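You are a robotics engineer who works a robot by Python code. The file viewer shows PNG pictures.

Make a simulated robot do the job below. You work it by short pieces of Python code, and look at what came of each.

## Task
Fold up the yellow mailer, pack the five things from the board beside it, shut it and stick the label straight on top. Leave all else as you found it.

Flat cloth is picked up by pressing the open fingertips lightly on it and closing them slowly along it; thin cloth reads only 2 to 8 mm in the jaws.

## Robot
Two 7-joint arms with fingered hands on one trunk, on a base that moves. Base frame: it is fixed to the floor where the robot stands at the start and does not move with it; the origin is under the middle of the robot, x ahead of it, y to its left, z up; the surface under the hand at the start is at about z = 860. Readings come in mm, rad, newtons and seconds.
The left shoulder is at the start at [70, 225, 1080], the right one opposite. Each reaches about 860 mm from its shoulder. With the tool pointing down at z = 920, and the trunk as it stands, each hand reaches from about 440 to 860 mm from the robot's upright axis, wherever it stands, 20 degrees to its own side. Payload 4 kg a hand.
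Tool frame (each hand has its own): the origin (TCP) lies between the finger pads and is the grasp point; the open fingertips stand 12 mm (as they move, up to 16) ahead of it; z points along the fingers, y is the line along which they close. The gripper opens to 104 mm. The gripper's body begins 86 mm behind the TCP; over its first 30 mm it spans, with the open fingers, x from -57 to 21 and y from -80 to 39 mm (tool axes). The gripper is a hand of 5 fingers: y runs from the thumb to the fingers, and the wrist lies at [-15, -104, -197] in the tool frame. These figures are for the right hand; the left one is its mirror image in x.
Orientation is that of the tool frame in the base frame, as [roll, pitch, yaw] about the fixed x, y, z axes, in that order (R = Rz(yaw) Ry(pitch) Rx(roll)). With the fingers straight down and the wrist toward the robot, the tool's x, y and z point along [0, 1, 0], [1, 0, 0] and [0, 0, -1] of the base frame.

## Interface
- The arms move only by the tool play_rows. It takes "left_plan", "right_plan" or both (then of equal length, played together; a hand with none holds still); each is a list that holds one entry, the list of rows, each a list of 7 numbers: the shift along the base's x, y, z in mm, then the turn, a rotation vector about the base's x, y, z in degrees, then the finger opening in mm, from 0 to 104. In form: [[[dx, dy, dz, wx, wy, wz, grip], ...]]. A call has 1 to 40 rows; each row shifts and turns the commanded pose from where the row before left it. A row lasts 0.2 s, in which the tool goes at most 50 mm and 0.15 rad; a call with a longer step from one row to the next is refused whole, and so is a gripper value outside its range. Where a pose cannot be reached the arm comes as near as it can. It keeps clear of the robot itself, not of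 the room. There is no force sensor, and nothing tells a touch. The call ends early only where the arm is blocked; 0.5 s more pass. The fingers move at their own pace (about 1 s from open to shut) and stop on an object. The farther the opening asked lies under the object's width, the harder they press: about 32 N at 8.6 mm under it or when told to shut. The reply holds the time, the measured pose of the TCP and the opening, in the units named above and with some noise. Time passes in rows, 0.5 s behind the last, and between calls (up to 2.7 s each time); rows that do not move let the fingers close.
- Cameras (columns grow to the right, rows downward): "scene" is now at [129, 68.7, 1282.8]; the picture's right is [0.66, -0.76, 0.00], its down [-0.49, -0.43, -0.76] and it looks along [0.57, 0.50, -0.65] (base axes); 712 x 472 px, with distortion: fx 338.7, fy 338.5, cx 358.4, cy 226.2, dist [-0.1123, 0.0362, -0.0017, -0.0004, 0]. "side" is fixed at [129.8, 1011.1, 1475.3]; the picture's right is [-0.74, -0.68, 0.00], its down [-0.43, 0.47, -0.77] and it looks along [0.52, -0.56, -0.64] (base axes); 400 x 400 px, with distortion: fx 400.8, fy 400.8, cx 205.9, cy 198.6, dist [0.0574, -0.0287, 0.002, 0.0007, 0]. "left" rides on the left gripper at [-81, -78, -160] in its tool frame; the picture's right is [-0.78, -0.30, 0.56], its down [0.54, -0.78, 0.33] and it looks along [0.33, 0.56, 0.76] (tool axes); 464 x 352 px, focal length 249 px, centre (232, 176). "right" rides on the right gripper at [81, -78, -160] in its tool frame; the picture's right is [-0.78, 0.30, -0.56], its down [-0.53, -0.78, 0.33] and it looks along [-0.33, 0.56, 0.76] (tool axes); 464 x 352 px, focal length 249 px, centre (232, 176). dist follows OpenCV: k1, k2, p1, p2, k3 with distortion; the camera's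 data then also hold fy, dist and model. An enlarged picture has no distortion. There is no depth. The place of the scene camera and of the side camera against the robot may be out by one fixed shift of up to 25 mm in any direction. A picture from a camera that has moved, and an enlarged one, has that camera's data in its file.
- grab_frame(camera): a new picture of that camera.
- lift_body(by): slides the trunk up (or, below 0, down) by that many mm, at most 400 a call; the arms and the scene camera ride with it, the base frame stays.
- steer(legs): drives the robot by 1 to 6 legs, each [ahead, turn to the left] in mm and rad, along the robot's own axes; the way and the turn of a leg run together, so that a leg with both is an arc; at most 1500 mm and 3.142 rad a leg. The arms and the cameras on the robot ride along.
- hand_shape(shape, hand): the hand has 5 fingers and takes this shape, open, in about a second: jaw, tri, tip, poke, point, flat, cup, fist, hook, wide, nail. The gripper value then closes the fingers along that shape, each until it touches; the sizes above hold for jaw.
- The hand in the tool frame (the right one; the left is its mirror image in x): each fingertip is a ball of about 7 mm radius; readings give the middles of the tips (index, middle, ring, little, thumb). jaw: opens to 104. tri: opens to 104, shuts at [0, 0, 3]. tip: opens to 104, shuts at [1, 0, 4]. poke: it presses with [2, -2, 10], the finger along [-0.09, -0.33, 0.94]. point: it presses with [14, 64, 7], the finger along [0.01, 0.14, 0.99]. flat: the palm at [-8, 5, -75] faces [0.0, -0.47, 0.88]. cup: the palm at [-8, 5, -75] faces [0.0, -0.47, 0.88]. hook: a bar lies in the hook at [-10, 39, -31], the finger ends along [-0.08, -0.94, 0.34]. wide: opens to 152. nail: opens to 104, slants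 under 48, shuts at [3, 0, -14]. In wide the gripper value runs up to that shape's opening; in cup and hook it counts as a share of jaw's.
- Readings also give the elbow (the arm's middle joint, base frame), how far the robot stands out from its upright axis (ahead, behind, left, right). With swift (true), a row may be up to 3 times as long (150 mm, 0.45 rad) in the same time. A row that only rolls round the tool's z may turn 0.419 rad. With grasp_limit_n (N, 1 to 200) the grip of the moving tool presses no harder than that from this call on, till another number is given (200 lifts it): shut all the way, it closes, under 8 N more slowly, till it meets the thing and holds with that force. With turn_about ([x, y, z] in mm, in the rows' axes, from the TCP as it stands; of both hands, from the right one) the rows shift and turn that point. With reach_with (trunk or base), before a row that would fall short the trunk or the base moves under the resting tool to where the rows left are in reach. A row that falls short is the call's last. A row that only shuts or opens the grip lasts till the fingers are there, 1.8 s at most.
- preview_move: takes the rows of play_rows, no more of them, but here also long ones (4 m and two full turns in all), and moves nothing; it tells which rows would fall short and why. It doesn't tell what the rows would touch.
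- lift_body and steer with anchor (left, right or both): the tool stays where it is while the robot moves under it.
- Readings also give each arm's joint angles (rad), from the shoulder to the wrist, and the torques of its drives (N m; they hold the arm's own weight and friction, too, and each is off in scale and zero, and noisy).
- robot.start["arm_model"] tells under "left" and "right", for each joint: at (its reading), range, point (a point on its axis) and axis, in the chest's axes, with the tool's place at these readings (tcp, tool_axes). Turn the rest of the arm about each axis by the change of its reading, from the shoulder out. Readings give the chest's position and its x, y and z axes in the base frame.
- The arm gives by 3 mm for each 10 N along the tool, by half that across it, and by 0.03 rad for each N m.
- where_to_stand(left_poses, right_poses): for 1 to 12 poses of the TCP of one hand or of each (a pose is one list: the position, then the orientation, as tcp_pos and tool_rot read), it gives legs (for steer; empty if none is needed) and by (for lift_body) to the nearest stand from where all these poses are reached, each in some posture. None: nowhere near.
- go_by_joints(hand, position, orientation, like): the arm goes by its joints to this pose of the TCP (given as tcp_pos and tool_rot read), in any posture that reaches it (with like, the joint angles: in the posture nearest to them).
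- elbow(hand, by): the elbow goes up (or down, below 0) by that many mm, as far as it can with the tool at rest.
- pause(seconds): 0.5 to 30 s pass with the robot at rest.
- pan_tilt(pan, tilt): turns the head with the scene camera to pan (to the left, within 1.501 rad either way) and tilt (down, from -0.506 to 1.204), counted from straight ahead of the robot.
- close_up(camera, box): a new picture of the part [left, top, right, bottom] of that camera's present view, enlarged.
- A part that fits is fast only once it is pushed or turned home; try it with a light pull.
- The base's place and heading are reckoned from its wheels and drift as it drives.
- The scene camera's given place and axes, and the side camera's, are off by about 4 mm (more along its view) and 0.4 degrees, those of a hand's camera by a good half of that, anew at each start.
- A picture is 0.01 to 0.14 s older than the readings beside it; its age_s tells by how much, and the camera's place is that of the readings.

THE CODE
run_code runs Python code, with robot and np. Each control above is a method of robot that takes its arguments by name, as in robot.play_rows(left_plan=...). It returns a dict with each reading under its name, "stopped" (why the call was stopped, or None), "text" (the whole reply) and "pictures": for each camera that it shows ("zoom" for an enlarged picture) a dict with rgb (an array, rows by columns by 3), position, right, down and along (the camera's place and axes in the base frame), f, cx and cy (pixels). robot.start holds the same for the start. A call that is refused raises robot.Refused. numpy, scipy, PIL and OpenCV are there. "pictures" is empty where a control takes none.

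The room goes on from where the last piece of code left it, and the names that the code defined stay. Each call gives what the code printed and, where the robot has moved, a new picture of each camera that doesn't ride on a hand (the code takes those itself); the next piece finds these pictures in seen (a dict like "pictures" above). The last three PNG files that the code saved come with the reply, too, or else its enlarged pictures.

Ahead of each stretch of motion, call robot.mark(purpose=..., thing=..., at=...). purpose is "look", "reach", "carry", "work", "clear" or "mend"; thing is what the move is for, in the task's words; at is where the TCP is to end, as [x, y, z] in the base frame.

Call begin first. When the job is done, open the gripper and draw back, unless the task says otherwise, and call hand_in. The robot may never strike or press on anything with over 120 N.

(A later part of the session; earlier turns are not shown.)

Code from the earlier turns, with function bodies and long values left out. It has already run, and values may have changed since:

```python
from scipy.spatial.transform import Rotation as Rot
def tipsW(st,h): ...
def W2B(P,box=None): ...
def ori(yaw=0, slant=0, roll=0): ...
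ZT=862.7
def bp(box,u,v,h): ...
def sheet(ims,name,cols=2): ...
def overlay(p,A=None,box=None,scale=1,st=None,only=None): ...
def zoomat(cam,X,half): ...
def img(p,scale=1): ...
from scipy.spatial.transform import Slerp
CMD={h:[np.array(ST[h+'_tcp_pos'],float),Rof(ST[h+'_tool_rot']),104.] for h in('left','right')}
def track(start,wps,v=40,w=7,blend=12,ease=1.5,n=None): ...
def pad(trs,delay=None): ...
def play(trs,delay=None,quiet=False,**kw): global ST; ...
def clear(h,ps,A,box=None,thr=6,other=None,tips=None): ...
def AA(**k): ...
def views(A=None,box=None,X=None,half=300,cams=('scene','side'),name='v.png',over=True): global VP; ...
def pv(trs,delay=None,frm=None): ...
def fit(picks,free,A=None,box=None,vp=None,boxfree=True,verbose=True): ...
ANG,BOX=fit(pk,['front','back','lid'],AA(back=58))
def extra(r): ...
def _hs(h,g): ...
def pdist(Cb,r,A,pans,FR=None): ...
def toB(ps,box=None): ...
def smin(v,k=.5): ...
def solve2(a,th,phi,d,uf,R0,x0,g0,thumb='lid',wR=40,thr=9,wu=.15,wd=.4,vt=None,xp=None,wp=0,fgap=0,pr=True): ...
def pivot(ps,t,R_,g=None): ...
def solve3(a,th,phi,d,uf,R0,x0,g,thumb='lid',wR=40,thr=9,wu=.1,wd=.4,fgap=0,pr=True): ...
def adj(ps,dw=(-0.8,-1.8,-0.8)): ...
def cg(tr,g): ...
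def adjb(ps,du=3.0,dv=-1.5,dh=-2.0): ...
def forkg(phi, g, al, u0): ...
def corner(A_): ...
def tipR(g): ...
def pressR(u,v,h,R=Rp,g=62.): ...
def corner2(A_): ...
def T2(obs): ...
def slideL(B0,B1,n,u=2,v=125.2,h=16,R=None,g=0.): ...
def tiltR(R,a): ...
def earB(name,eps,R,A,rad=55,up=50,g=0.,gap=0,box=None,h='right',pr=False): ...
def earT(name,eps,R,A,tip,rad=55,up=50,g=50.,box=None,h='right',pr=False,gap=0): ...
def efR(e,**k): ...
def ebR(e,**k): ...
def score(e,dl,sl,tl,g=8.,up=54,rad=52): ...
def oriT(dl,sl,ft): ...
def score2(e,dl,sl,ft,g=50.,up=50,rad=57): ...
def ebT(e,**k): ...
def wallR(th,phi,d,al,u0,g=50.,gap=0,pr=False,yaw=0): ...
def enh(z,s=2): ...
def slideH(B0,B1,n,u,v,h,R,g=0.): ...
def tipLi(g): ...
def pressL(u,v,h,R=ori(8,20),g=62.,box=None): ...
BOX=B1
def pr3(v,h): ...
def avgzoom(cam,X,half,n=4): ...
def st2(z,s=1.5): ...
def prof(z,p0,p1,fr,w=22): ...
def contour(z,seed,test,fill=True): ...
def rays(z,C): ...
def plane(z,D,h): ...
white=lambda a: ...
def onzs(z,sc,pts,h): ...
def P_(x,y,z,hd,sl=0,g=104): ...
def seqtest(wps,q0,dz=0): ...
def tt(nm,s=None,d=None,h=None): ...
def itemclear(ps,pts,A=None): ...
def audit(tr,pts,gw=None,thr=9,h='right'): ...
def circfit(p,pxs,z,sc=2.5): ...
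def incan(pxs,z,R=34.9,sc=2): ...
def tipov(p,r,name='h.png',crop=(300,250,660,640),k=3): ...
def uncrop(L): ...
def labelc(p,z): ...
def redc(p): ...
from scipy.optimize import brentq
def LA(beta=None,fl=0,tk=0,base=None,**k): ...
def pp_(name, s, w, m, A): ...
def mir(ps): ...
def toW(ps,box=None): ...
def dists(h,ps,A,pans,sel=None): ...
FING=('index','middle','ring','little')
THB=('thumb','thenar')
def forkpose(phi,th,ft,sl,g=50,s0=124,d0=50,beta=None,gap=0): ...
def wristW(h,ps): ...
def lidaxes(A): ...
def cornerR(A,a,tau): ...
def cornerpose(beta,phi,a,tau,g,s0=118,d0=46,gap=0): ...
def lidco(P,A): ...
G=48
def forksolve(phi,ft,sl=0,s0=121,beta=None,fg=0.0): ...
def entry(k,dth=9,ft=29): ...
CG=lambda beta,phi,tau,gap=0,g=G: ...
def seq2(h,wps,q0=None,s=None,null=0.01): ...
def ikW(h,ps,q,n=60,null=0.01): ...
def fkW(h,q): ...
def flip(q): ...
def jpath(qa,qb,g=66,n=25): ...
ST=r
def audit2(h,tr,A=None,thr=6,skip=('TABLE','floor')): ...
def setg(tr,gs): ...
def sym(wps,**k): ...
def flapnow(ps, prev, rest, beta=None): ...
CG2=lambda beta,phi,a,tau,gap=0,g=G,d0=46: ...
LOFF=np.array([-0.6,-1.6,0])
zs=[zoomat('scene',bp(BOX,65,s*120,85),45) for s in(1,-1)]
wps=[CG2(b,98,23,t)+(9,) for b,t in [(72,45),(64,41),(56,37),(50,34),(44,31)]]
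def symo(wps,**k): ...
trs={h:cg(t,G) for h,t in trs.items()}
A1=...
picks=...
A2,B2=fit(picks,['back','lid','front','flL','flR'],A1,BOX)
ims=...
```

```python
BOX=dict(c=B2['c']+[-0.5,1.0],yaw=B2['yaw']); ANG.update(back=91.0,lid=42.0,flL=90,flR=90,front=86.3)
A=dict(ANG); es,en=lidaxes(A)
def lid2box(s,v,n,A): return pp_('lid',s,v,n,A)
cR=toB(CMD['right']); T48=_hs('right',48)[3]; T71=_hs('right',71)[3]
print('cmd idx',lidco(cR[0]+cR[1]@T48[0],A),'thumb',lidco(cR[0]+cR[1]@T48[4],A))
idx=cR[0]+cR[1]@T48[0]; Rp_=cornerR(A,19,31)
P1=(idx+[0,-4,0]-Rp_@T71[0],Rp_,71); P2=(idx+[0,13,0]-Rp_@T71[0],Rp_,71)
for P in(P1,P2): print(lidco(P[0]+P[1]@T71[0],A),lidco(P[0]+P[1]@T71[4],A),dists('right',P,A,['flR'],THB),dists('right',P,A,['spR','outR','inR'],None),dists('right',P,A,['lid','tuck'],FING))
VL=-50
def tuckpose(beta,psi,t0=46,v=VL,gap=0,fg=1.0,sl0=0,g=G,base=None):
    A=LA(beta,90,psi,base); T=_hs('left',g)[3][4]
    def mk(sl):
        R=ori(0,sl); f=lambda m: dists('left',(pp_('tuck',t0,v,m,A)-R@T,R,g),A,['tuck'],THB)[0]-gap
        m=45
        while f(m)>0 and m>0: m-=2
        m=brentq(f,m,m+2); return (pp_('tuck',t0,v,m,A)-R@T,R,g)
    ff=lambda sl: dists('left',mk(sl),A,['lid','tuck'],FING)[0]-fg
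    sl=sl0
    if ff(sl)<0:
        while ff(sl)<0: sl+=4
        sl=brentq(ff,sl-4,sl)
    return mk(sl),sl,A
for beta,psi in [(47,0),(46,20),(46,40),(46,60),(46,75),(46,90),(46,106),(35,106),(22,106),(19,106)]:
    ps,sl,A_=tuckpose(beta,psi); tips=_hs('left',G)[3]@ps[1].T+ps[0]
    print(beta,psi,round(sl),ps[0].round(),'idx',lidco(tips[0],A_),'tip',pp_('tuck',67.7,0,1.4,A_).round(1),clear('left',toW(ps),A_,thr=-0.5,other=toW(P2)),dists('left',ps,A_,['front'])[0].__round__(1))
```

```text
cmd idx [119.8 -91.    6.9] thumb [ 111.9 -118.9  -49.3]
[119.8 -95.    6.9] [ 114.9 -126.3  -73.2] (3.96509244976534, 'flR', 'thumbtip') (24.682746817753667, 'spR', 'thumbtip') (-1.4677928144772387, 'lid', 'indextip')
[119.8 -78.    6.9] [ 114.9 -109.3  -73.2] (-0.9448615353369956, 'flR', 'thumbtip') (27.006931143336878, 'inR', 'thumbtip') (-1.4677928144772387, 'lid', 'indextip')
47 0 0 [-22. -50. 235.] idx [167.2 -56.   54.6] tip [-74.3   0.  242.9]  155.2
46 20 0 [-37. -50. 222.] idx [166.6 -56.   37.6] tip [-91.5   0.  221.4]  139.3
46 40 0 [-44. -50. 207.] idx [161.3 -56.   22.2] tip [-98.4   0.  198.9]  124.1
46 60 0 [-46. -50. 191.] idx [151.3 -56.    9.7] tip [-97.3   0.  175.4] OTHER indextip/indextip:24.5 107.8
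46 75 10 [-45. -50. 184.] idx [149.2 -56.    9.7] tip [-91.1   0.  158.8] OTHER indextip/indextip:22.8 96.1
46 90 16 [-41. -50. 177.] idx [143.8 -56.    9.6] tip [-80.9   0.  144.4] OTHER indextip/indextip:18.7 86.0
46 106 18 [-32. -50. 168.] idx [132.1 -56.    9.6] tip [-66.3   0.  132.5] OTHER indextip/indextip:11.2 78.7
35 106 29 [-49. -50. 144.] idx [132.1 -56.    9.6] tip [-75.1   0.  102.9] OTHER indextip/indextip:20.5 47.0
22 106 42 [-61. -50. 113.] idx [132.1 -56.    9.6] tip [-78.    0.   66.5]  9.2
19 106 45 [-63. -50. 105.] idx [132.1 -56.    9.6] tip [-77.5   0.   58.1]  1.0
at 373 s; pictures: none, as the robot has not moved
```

```python
GP=75; T75=_hs('right',GP)[3]
P1=(idx+[0,-4,0]-Rp_@T75[0],Rp_,GP); P2=(idx+[0,13,0]-Rp_@T75[0],Rp_,GP)
trR=track(CMD['right'],[toW(P1)+(5,),toW(P2)+(7,)],blend=1.5,w=4,ease=1)
cL=toB(CMD['left']); TP0,_,_=tuckpose(47,0,gap=7)
L1=(cL[0]+[0,9,0],cL[1],G); L2=(cL[0]+[0,42,0]+22*en+6*es,cL[1],G)
Rmid=Slerp([0,1],Rot.from_matrix([cL[1],TP0[1]]))([0.55]).as_matrix()[0]
L3=(np.array([5,105,245.]),Rmid,G); L4=(TP0[0]+[3,18,22],TP0[1],G)
trL=cg(track(CMD['left'],[toW(L1)+(3,),toW(L2)+(20,),toW(L3)+(36,),toW(L4)+(36,),toW(TP0)+(14,)],blend=7,w=7.5),G)
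trs=pad({'right':trR,'left':trL})
print([round(p[2]) for p in trR],len(trL))
for i,(a_,b_) in enumerate(zip(trs['left'],trs['right'])):
    print(i,toB(a_)[0].round(),clear('left',a_,A,thr=8,other=b_),'| R',clear('right',b_,A,thr=2))
ok=pv(trs)
```

```text
[52, 60, 68, 75, 75, 75, 75] 18
0 [-10. 111. 143.] lid/indextip:-2.1 lid/middletip:1.9 lid/index:7.9 flL/thumbtip:-5.6 | R lid/indextip:-1.5 flR/thumbtip:-6.6
1 [-10. 114. 144.] lid/indextip:-1.8 lid/middletip:2.2 flL/thumbtip:-2.7 | R lid/indextip:-1.5 lid/middletip:1.9 flR/thumbtip:-3.9
2 [-10. 118. 144.] lid/indextip:-1.0 lid/middletip:3.0 flL/thumbtip:1.1 flL/middletip:7.3 | R lid/indextip:-1.5 lid/middletip:1.5 flR/thumbtip:1.7
3 [ -8. 124. 147.] lid/indextip:1.5 lid/middletip:5.5 flL/middletip:7.1 flL/thumbtip:7.2 flL/indextip:7.2 | R lid/indextip:-1.5 lid/middletip:1.3
4 [ -3. 138. 155.]  | R lid/indextip:-1.5 lid/middletip:1.2
5 [  1. 150. 165.]  | R lid/indextip:-1.5 lid/middletip:1.2
6 [  2. 142. 181.]  | R lid/indextip:-1.5 lid/middletip:1.2
7 [  3. 133. 197.]  | R lid/indextip:-1.5 lid/middletip:1.2
8 [  4. 123. 213.]  | R lid/indextip:-1.5 lid/middletip:1.2
9 [  4. 114. 229.]  | R lid/indextip:-1.5 lid/middletip:1.2
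10 [  5. 103. 244.]  | R lid/indextip:-1.5 lid/middletip:1.2
11 [  0.  72. 249.]  | R lid/indextip:-1.5 lid/middletip:1.2
12 [ -4.  39. 253.]  | R lid/indextip:-1.5 lid/middletip:1.2
13 [ -9.   7. 257.]  | R lid/indextip:-1.5 lid/middletip:1.2
14 [-13. -25. 261.]  | R lid/indextip:-1.5 lid/middletip:1.2
15 [-15. -39. 253.]  | R lid/indextip:-1.5 lid/middletip:1.2
16 [-16. -47. 244.]  | R lid/indextip:-1.5 lid/middletip:1.2
17 [-17. -50. 240.] tuck/thumbtip:7.0 | R lid/indextip:-1.5 lid/middletip:1.2
18 rows; every row is in reach left
at 373 s; pictures: scene, side
```

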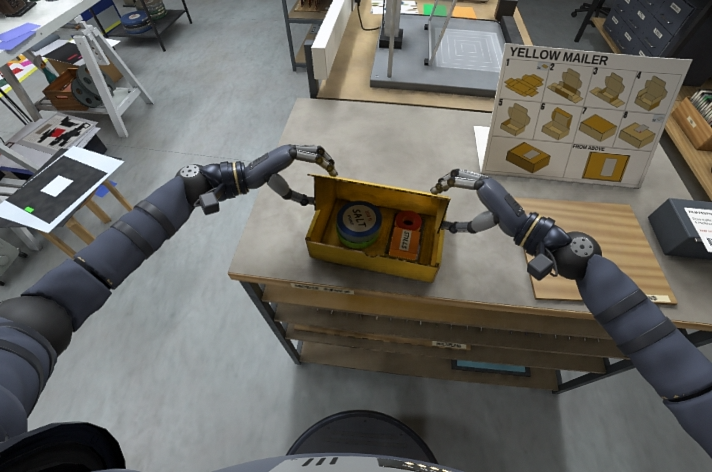

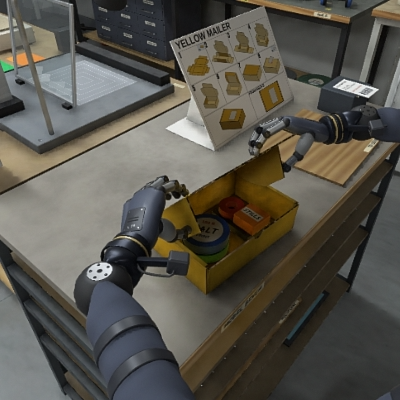

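```python
a1=track(CMD['right'],[toW(P1)+(5,)],blend=0,w=4,ease=1); a2=track(a1[-1],[toW(P2)+(6,)],blend=0,ease=1)
trs={'right':a1+[a1[-1]]+a2,'left':[trL[0]]+trL}
robot.mark(purpose='reach',thing="the mailer lid's tuck, with the other hand propping the lid",at=list(toW(TP0)[0]))
r=play(trs)
views(A=A,X=bp(BOX,-10,-20,130),half=150,cams=('scene','side'))
ims=[overlay(robot.grab_frame(camera=c)['pictures'][c],A,BOX,1.6,ST,only=['lid','tuck','flL','flR','front','spL','spR']) for c in('left','right')]; sheet(ims,'h.png')
```

```text
t 377.8 stopped: None base [-39.2, 498.3, 0.075] chest z 1300.6
left [478.0, 490.6, 1103.3] [3.138, 0.006, 1.486] grip 46.7 jaw 
   q [1.506, 0.271, -1.499, 1.817, 0.887, -1.51, 1.384] tau [16.83, 0.25, 9.97, 0.15, -0.52, 0.3, -0.02] elbow [324.2, 822.6, 1282.0]
right [469.6, 442.4, 997.8] [2.292, -0.536, 2.456] grip 76.9 jaw 
   q [0.136, 0.721, -0.524, 1.845, 2.025, -0.288, -0.81] tau [8.74, 5.59, 3.41, 5.62, 0.15, -0.33, -0.12] elbow [107.5, 72.6, 1050.4]
left off [0.31 0.3  0.52] [-0.36 -0.18 -0.19] tips [[-6.2, 30.9, 3.7], [10.6, 30.9, 4.2], [27.7, 30.7, 0.4], [42.1, 33.5, -11.9], [0.0, -29.9, 2.8]]
right off [-0.39  0.    0.34] [-0.08 -0.1  -0.06] tips [[6.4, 44.2, 4.1], [-10.8, 45.2, 3.6], [-26.3, 45.6, 0.0], [-42.2, 44.7, -13.3], [-0.4, -46.6, 3.5]]
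at 378 s; pictures: scene, side, scene_v.png, side_v.png, h.png
```

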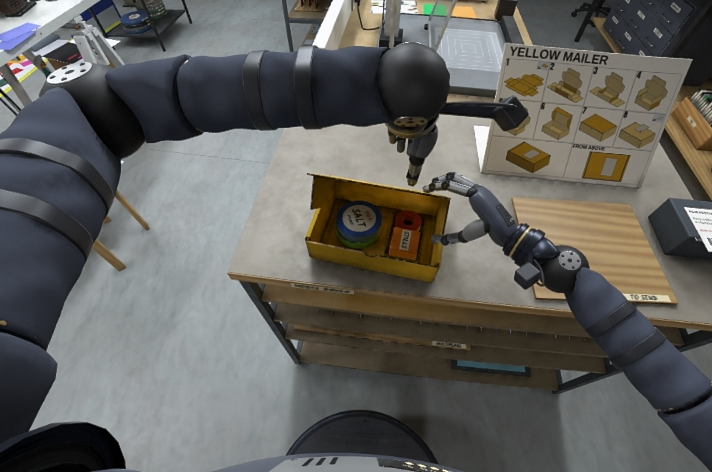

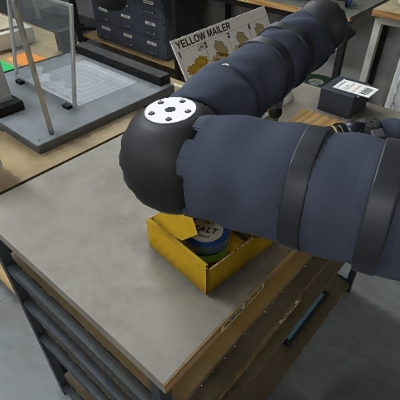

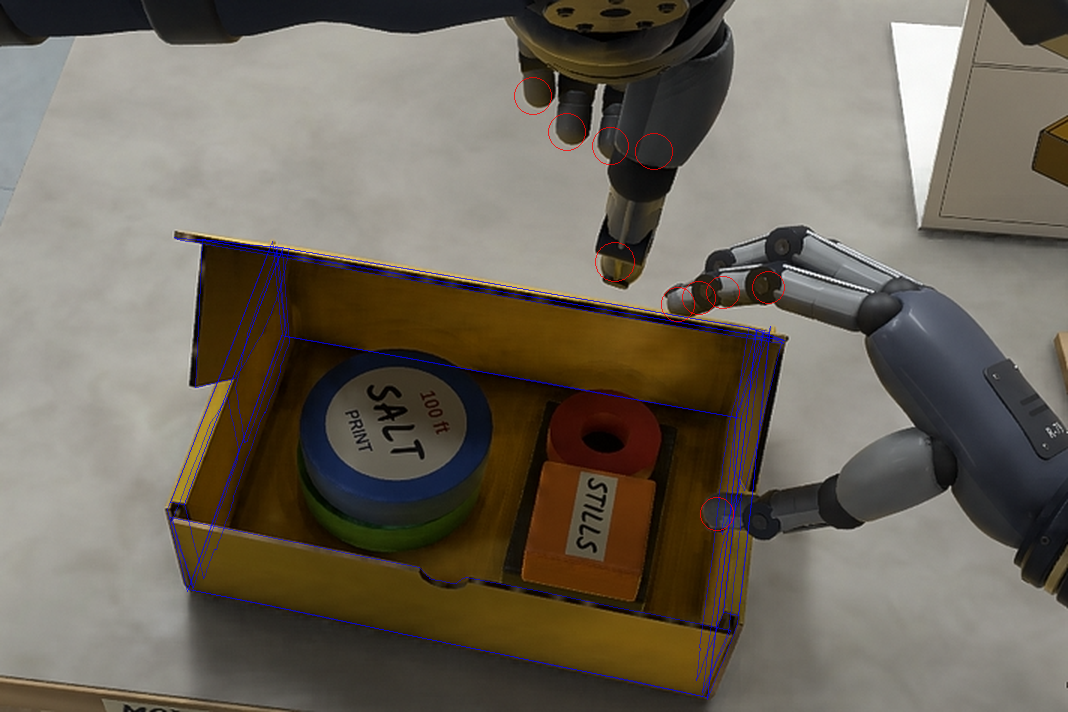

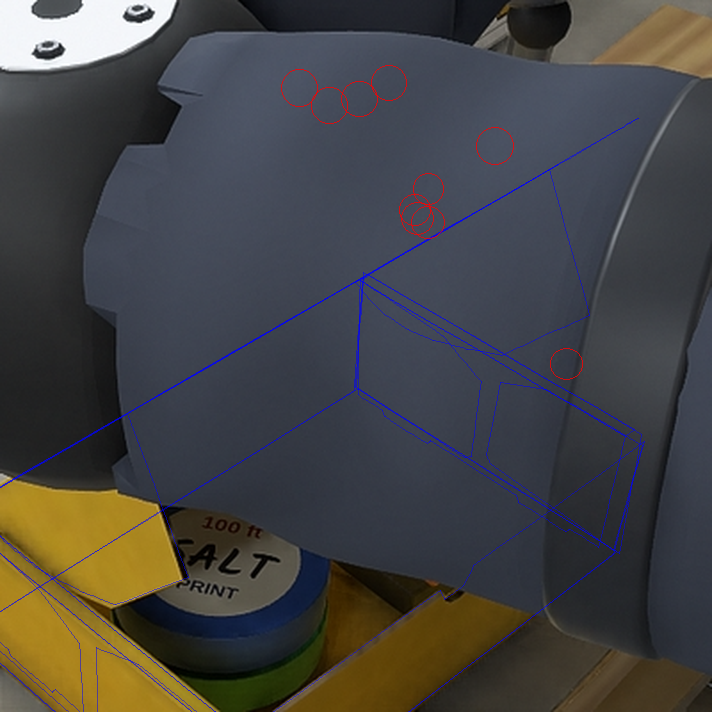

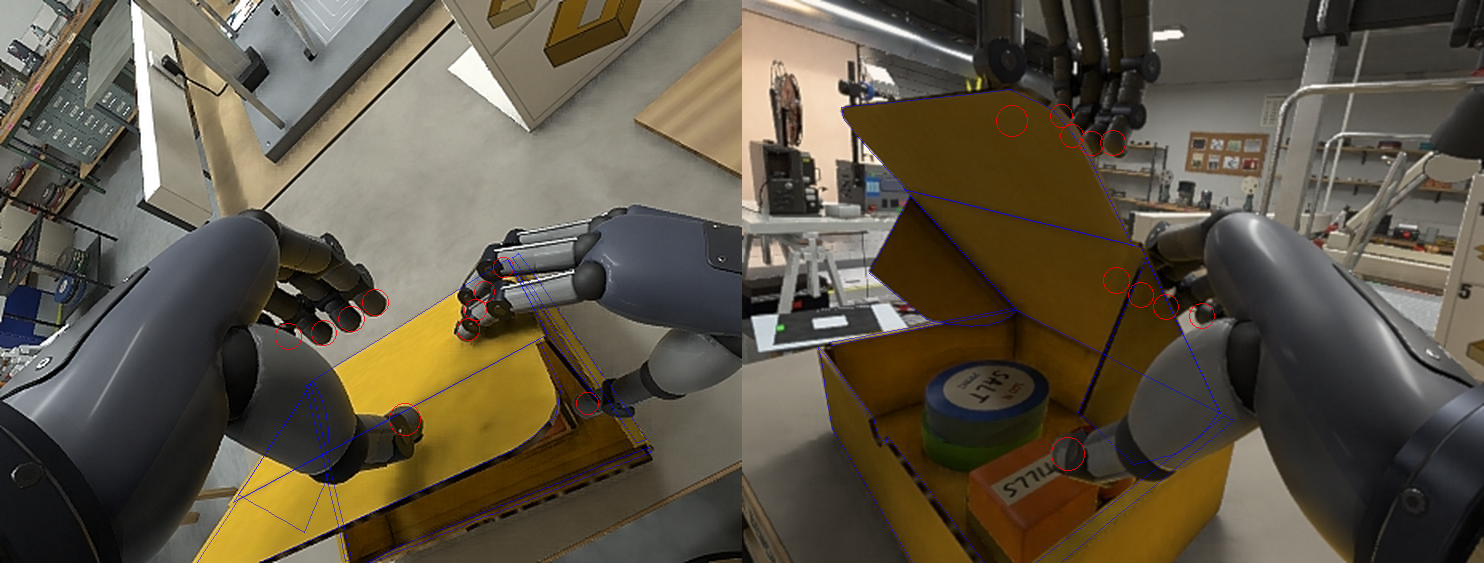

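```python
wps=[toW(tuckpose(b,p)[0])+(8,) for b,p in [(47,0),(44.5,3),(44.5,20),(44.5,40),(44.5,60)]]
trL=cg(track(CMD['left'],wps,blend=3,w=5),G)
if pv({'left':trL}):
    robot.mark(purpose='work',thing="fold the mailer lid's tuck inward",at=list(toW(tuckpose(45,106)[0])[0]))
    r=play({'left':trL})
    A1=LA(44.5,90,60)
    views(A=A1,X=bp(BOX,-10,-20,130),half=150,cams=('scene',))
    ims=[overlay(robot.grab_frame(camera=c)['pictures'][c],A1,BOX,1.6,ST,only=['lid','tuck','flL','flR','front','spL','spR']) for c in('left','right')]; sheet(ims,'h.png')
```

```text
10 rows; every row is in reach left 
t 380.3 stopped: None base [-39.2, 498.3, 0.075] chest z 1296.4
left [447.8, 495.5, 1052.2] [3.115, 0.001, 1.489] grip 49.1 jaw 
   q [1.433, 0.295, -1.592, 1.936, 0.754, -1.51, 1.515] tau [14.87, 0.1, 8.43, 0.8, -0.11, -0.06, -0.07] elbow [320.8, 829.2, 1254.3]
right [469.7, 443.3, 997.1] [2.295, -0.538, 2.456] grip 71.9 jaw 
   q [0.143, 0.731, -0.532, 1.854, 2.021, -0.278, -0.794] tau [11.11, 6.81, 4.93, 5.71, 0.16, 0.63, -0.06] elbow [110.9, 69.7, 1047.7]
left off [2.21 2.57 1.67] [-0.04  0.19 -0.01] tips [[-6.2, 30.9, 3.7], [10.6, 30.9, 4.2], [27.7, 30.7, 0.4], [42.1, 33.5, -11.9], [0.2, -34.6, 2.3]]
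right off [-0.29  0.9  -0.36] [-0.12  0.09  0.03] tips
at 380 s; pictures: scene, side, scene_v.png, h.png
```

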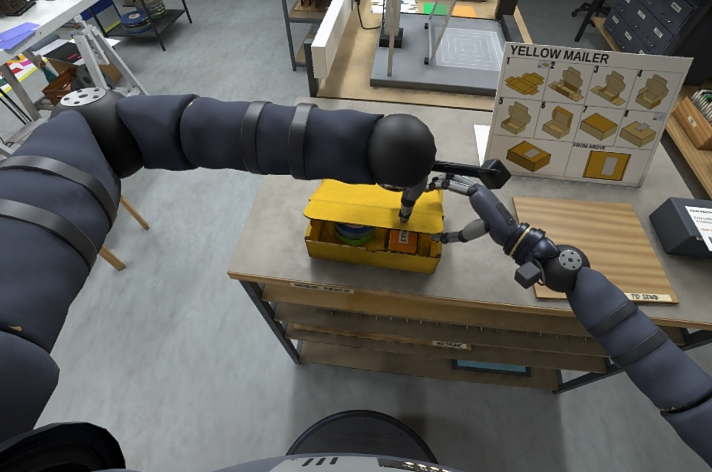

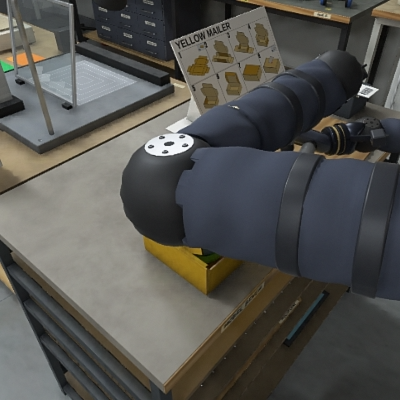

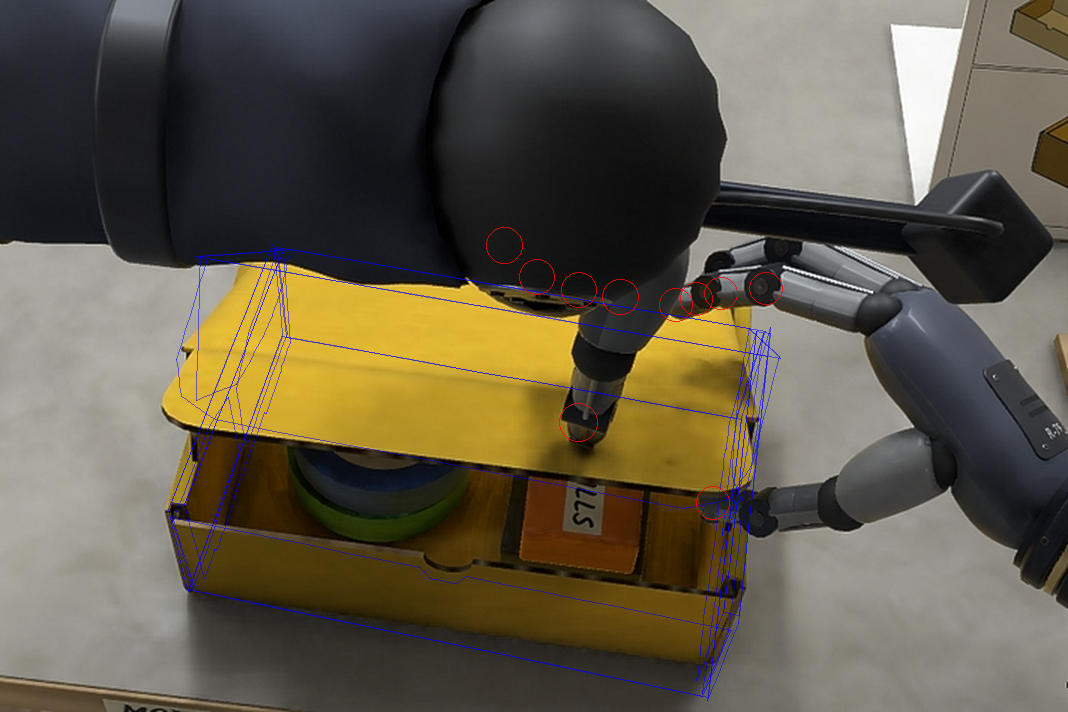

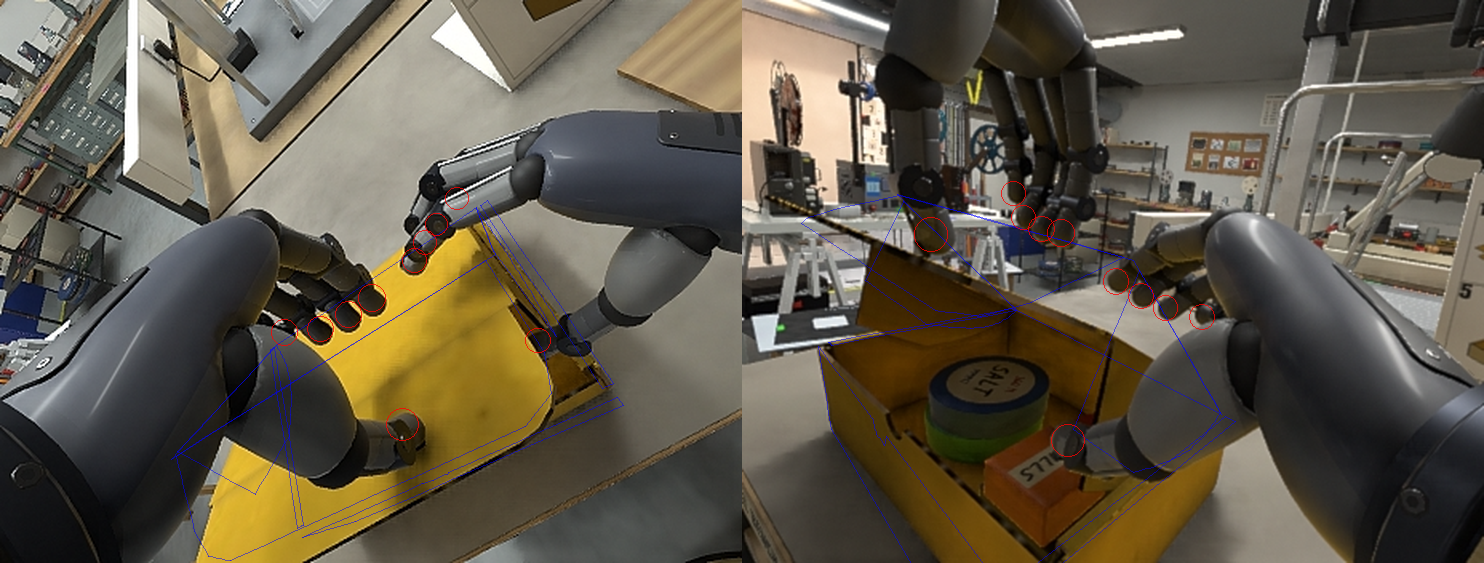

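```python
views(A=A1,X=bp(BOX,-10,0,90),half=130,cams=('scene','left','right'),over=False)
z=zoomat('right',bp(BOX,-50,-115,110),70); enh(z,2).save('h.png')
print(ST['right_fingertips'])
```

```text
[[6.4, 44.2, 4.1], [-10.8, 45.2, 3.6], [-26.3, 45.6, 0.0], [-42.2, 44.7, -13.3], [1.9, -41.0, 2.8]]
at 380 s; pictures: left_v.png, right_v.png, h.png
```

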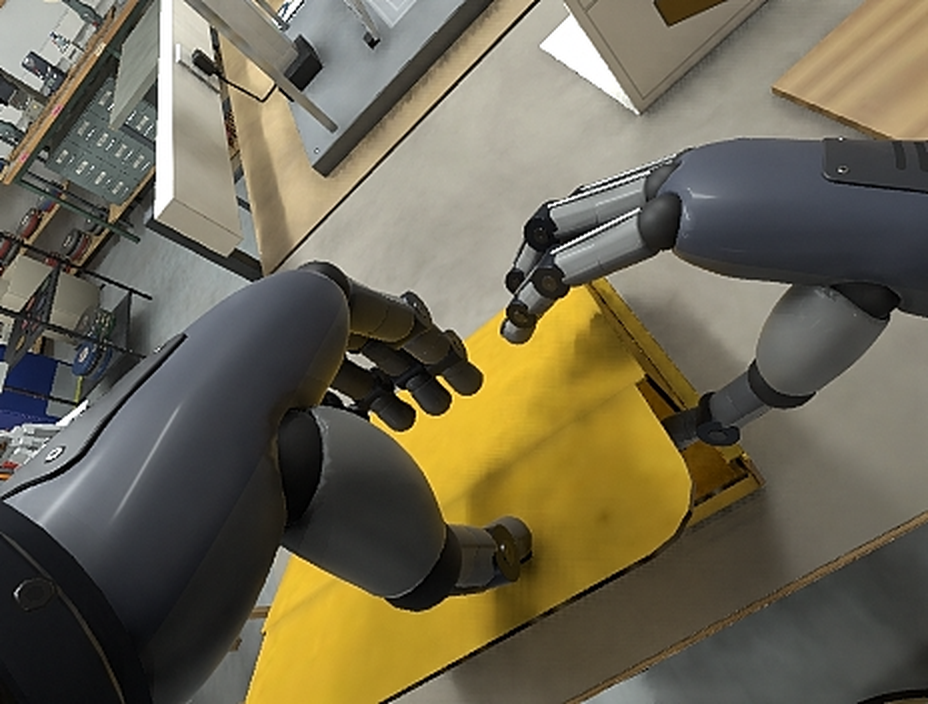

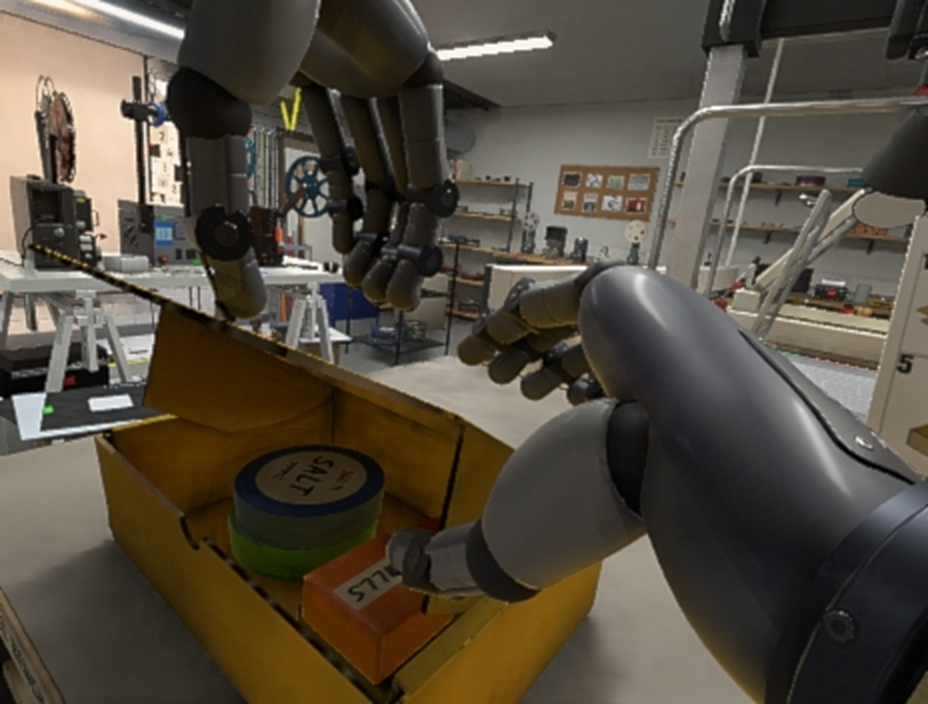

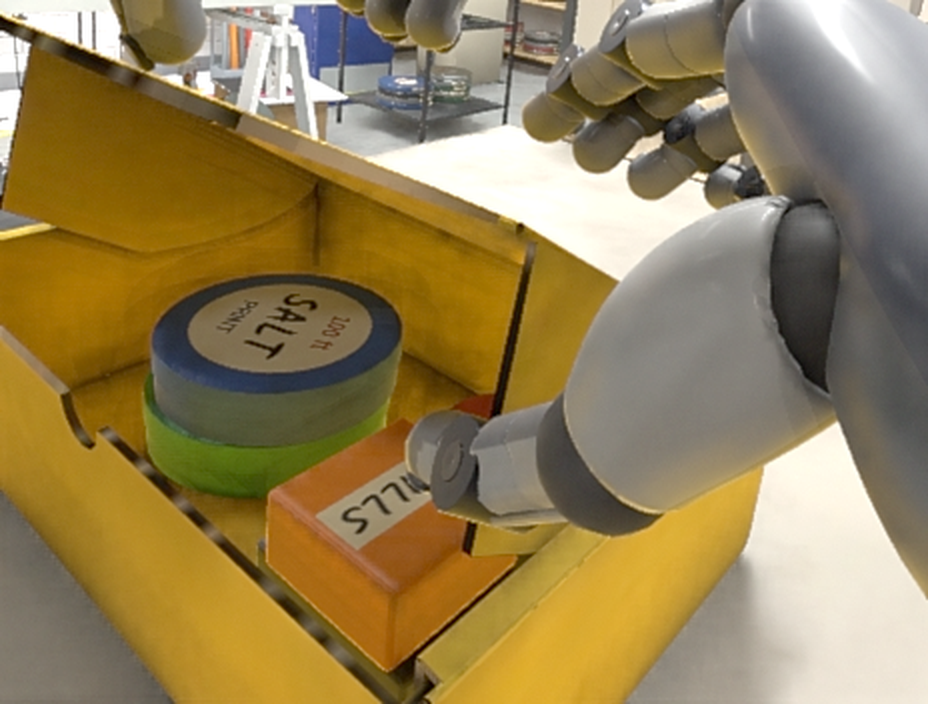

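View /tmp/scene_v.png

```text
The path /tmp/scene_v.png does not exist. Please provide a valid path.
```

```python
p,sc=VP['scene']; img(p,1.5).save('a.png')
```

```text
at 380 s; pictures: a.png
```

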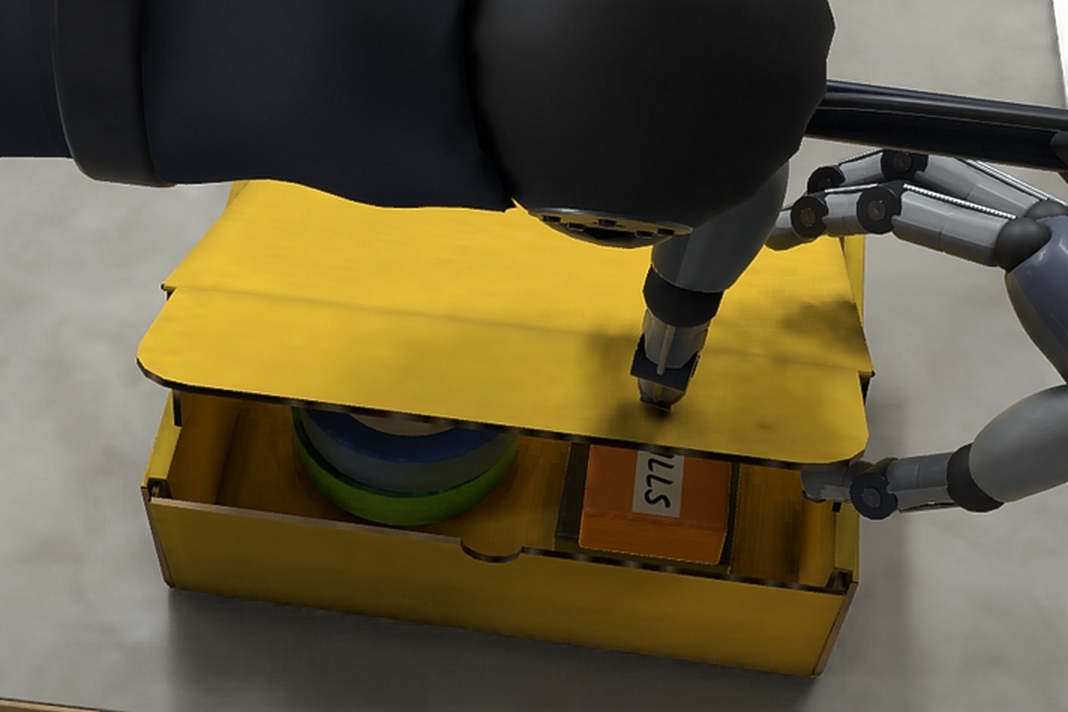

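```python
picks=[('scene',(170,587),'front',(-84.3,126),-2.8),('scene',(817,677),'front',(-84.3,-126),-2.8),('scene',(150,498),'front',(-157.6,126)),('scene',(848,596),'front',(-157.6,-126)),
('scene',(162,288),'lid',(322.3,118)),('scene',(874,375),'lid',(322.3,-118)),('scene',(175,385),'tuck',(390,91)),('scene',(825,466),'tuck',(390,-91)),('scene',(177,425),'flL',(293.3,181.4)),
('right',(458,418),'lid',(322.3,-118)),('right',(424,612),'flR',(293.3,-181.4)),('right',(144,406),'flL',(293.3,181.4)),('right',(100,437),'front',(-157.6,126)),('right',(110,532),'front',(-84.3,126),-2.8),
('left',(645,378),'lid',(322.3,-118)),('left',(762,486),'front',(-84.3,-126),-2.8)]
A2,B2=fit(picks,['back','lid','tuck','front','flL','flR'],LA(28,90,5),BOX)
print('beta',180-A2['back']-A2['lid'])
for h in('right','left'): print(h,lidco(W2B(tipsW(ST,h),B2)-[0,0,ZT],A2))
views(A=A2,box=B2,X=bp(B2,-10,0,90),half=130,cams=('scene',))
ims=[overlay(robot.grab_frame(camera=c)['pictures'][c],A2,B2,1.6,ST,only=['lid','tuck','flL','flR','front','spL','spR']) for c in('left','right')]; sheet(ims,'h.png')
```

```text
box [507.64 543.95] -0.85 {'back': 91.3, 'lid': 57.9, 'tuck': 4.3, 'front': 85.9, 'flL': 89.1, 'flR': 89.3} res mm [2.37 3.45 0.81 1.61 0.91 0.79 3.76 8.67 1.1  0.75 1.14 1.18 3.58 3.65 4.45 2.53]
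beta 30.835340528321936
right [[ 125.2  -82.1   32. ]
 [ 110.7  -91.4   31.5]
 [  99.3 -102.5   31.8]
 [  92.3 -121.8   34.6]
 [ 146.1 -109.4  -46.1]]
left [[154.3 -57.6  41.3]
 [153.  -40.8  41.4]
 [154.3 -23.7  45.1]
 [157.6  -9.5  57.5]
 [209.9 -46.8   7.7]]
at 380 s; pictures: scene_v.png, h.png
```

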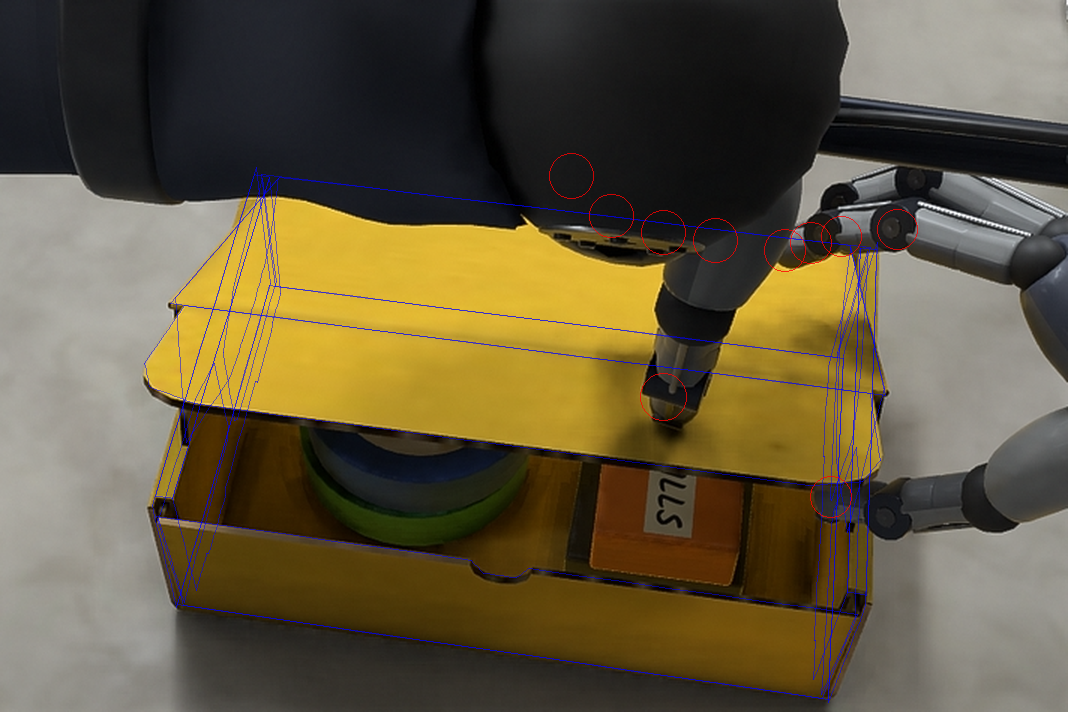

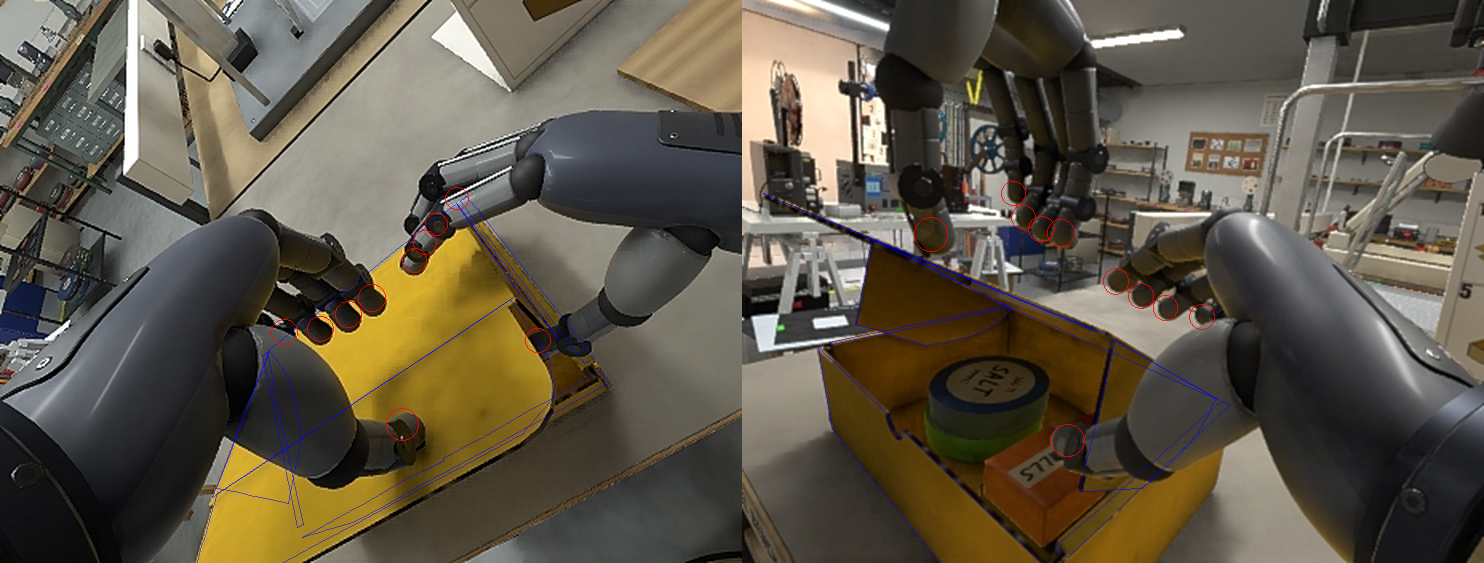

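```python
BOX=dict(c=B2['c']+[0,0.5],yaw=B2['yaw']); ANG.update(back=91.3,lid=57.9,front=86,flL=89.5,flR=89.5,tuck=4); A=dict(ANG); es,en=lidaxes(A)
cR=toB(CMD['right']); print('R tcp',lidco(cR[0],A))
for tau in (25,35):
  for s_,v_ in [(150,-98),(146,-96),(150,-102),(154,-100)]:
    Rq_=cornerR(A,0,tau); p_=pp_('lid',s_,v_,0,A); out=[]
    for g in (75,40,20,3): out.append(round(dists('right',(p_,Rq_,g),A,['flR'],THB)[0],1))
    mx=[round(dists('right',(p_,Rq_,3),AA(tuck=t),['tuck'],THB)[0],1) for t in (45,55,65,75,85)]
    print(tau,s_,v_,'thumb-flap',out,'thumb-tuck',mx,'wall',round(dists('right',(p_,Rq_,75),A,['spR','outR','front'])[0]),lidco(_hs('right',3)[3]@Rq_.T+p_,A)[:3,:2].ravel())
```

```text
R tcp [ 134.1 -102.6   -7. ]
25 150 -98 thumb-flap [6.1, 2.6, -0.0, -1.9] thumb-tuck [9.6, 9.5, 6.0, 2.3, -1.4] wall 29 [ 153.9  -92.1  138.3  -98.8  124.8 -110.1]
25 146 -96 thumb-flap [2.7, -0.5, -2.4, -4.2] thumb-tuck [13.1, 12.0, 8.7, 4.9, 0.8] wall 27 [ 149.9  -90.1  134.3  -96.8  120.8 -108.1]
25 150 -102 thumb-flap [4.9, 1.0, -1.4, -3.2] thumb-tuck [9.6, 9.6, 6.9, 3.3, -0.5] wall 29 [ 153.9  -96.1  138.3 -102.8  124.8 -114.1]
25 154 -100 thumb-flap [9.1, 5.3, 2.9, 0.9] thumb-tuck [6.3, 6.3, 2.9, -0.9, -4.9] wall 31 [ 157.9  -94.1  142.3 -100.8  128.8 -112.1]
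35 150 -98 thumb-flap [8.7, 5.3, 3.0, 1.0] thumb-tuck [9.3, 5.9, 2.1, -1.8, -5.2] wall 31 [ 152.8  -91.5  138.6 -100.9  127.2 -114.3]
35 146 -96 thumb-flap [6.1, 2.8, 0.7, -0.5] thumb-tuck [11.7, 8.5, 4.7, 0.9, -3.4] wall 29 [ 148.8  -89.5  134.6  -98.9  123.2 -112.3]
35 150 -102 thumb-flap [6.4, 3.0, 0.8, -0.9] thumb-tuck [9.8, 7.5, 4.1, 0.5, -3.4] wall 30 [ 152.8  -95.5  138.6 -104.9  127.2 -118.3]
35 154 -100 thumb-flap [10.7, 7.1, 5.1, 3.3] thumb-tuck [6.7, 3.7, -0.0, -3.6, -7.8] wall 33 [ 156.8  -93.5  142.6 -102.9  131.2 -116.3]
at 380 s; pictures: none, as the robot has not moved
```

```python
Rq_=cornerR(A,0,30); PP=(pp_('lid',153,-98,0,A),Rq_,66)
mid=(pp_('lid',147,-102,-5,A),Slerp([0,1],Rot.from_matrix([cR[1],Rq_]))([0.4]).as_matrix()[0],75)
trR=track(CMD['right'],[toW(mid)+(8,),toW(PP)+(8,)],blend=3,w=5)
for ps in trR: print(clear('right',ps,A,thr=6,other=CMD['left']))
if pv({'right':trR}):
    robot.mark(purpose='mend',thing="hold the mailer lid's front corner so that the tuck can be folded",at=list(toW(PP)[0]))
    r=play({'right':trR+[(trR[-1][0],trR[-1][1],0.)]},grasp_limit_n=25)
    views(A=A,X=bp(BOX,-10,0,90),half=130,cams=('scene',))
    ims=[overlay(robot.grab_frame(camera=c)['pictures'][c],A,BOX,1.6,ST,only=['lid','tuck','flL','flR','front','spL','spR']) for c in('left','right')]; sheet(ims,'h.png')
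    for h in('right','left'): print(h,lidco(W2B(tipsW(ST,h))-[0,0,ZT],A))
```

```text
flR/thumbtip:0.4 OTHER indextip/indextip:23.0
flR/thumbtip:4.1 OTHER indextip/indextip:18.9
OTHER indextip/indextip:16.5
OTHER indextip/indextip:16.0
OTHER indextip/indextip:16.3
OTHER indextip/indextip:17.0
OTHER indextip/indextip:17.3
7 rows; every row is in reach right 
t 385.0 stopped: None base [-39.2, 498.3, 0.075] chest z 1296.4
left [447.7, 495.3, 1052.0] [3.112, 0.003, 1.489] grip 47.1 jaw 
   q [1.433, 0.293, -1.593, 1.936, 0.754, -1.51, 1.515] tau [15.89, -0.73, 9.47, 0.47, -0.68, 0.07, 0.05] elbow [318.5, 829.2, 1251.2]
right [455.8, 447.4, 1013.8] [1.857, -0.456, 2.536] grip 0.1 jaw 
   q [-0.131, 0.204, -0.089, 1.766, 2.243, -0.653, -1.456] tau [6.21, 1.72, 0.62, 6.11, 0.25, -0.19, -0.07] elbow [20.3, 212.8, 969.8]
left off [2.11 2.37 1.47] [-0.17  0.03 -0.01] tips 
right off [-1.61  0.22  0.68] [ 0.03 -0.26 -0.03] tips [[4.1, 3.6, 4.0], [-11.3, 5.2, 4.5], [-28.0, 5.0, 0.3], [-42.3, 2.6, -12.0], [0.0, -8.2, 3.0]]
right [[ 156.3  -92.3    3.4]
 [ 142.7  -99.6    5. ]
 [ 130.4 -111.6    4.9]
 [ 124.1 -129.4    2.5]
 [ 153.2  -95.2   -8.4]]
left [[154.2 -58.3  41.3]
 [153.  -41.5  41.4]
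 [154.2 -24.4  45.1]
 [157.6 -10.2  57.4]
 [207.2 -48.1   7.9]]
at 385 s; pictures: scene, side, scene_v.png, h.png
```

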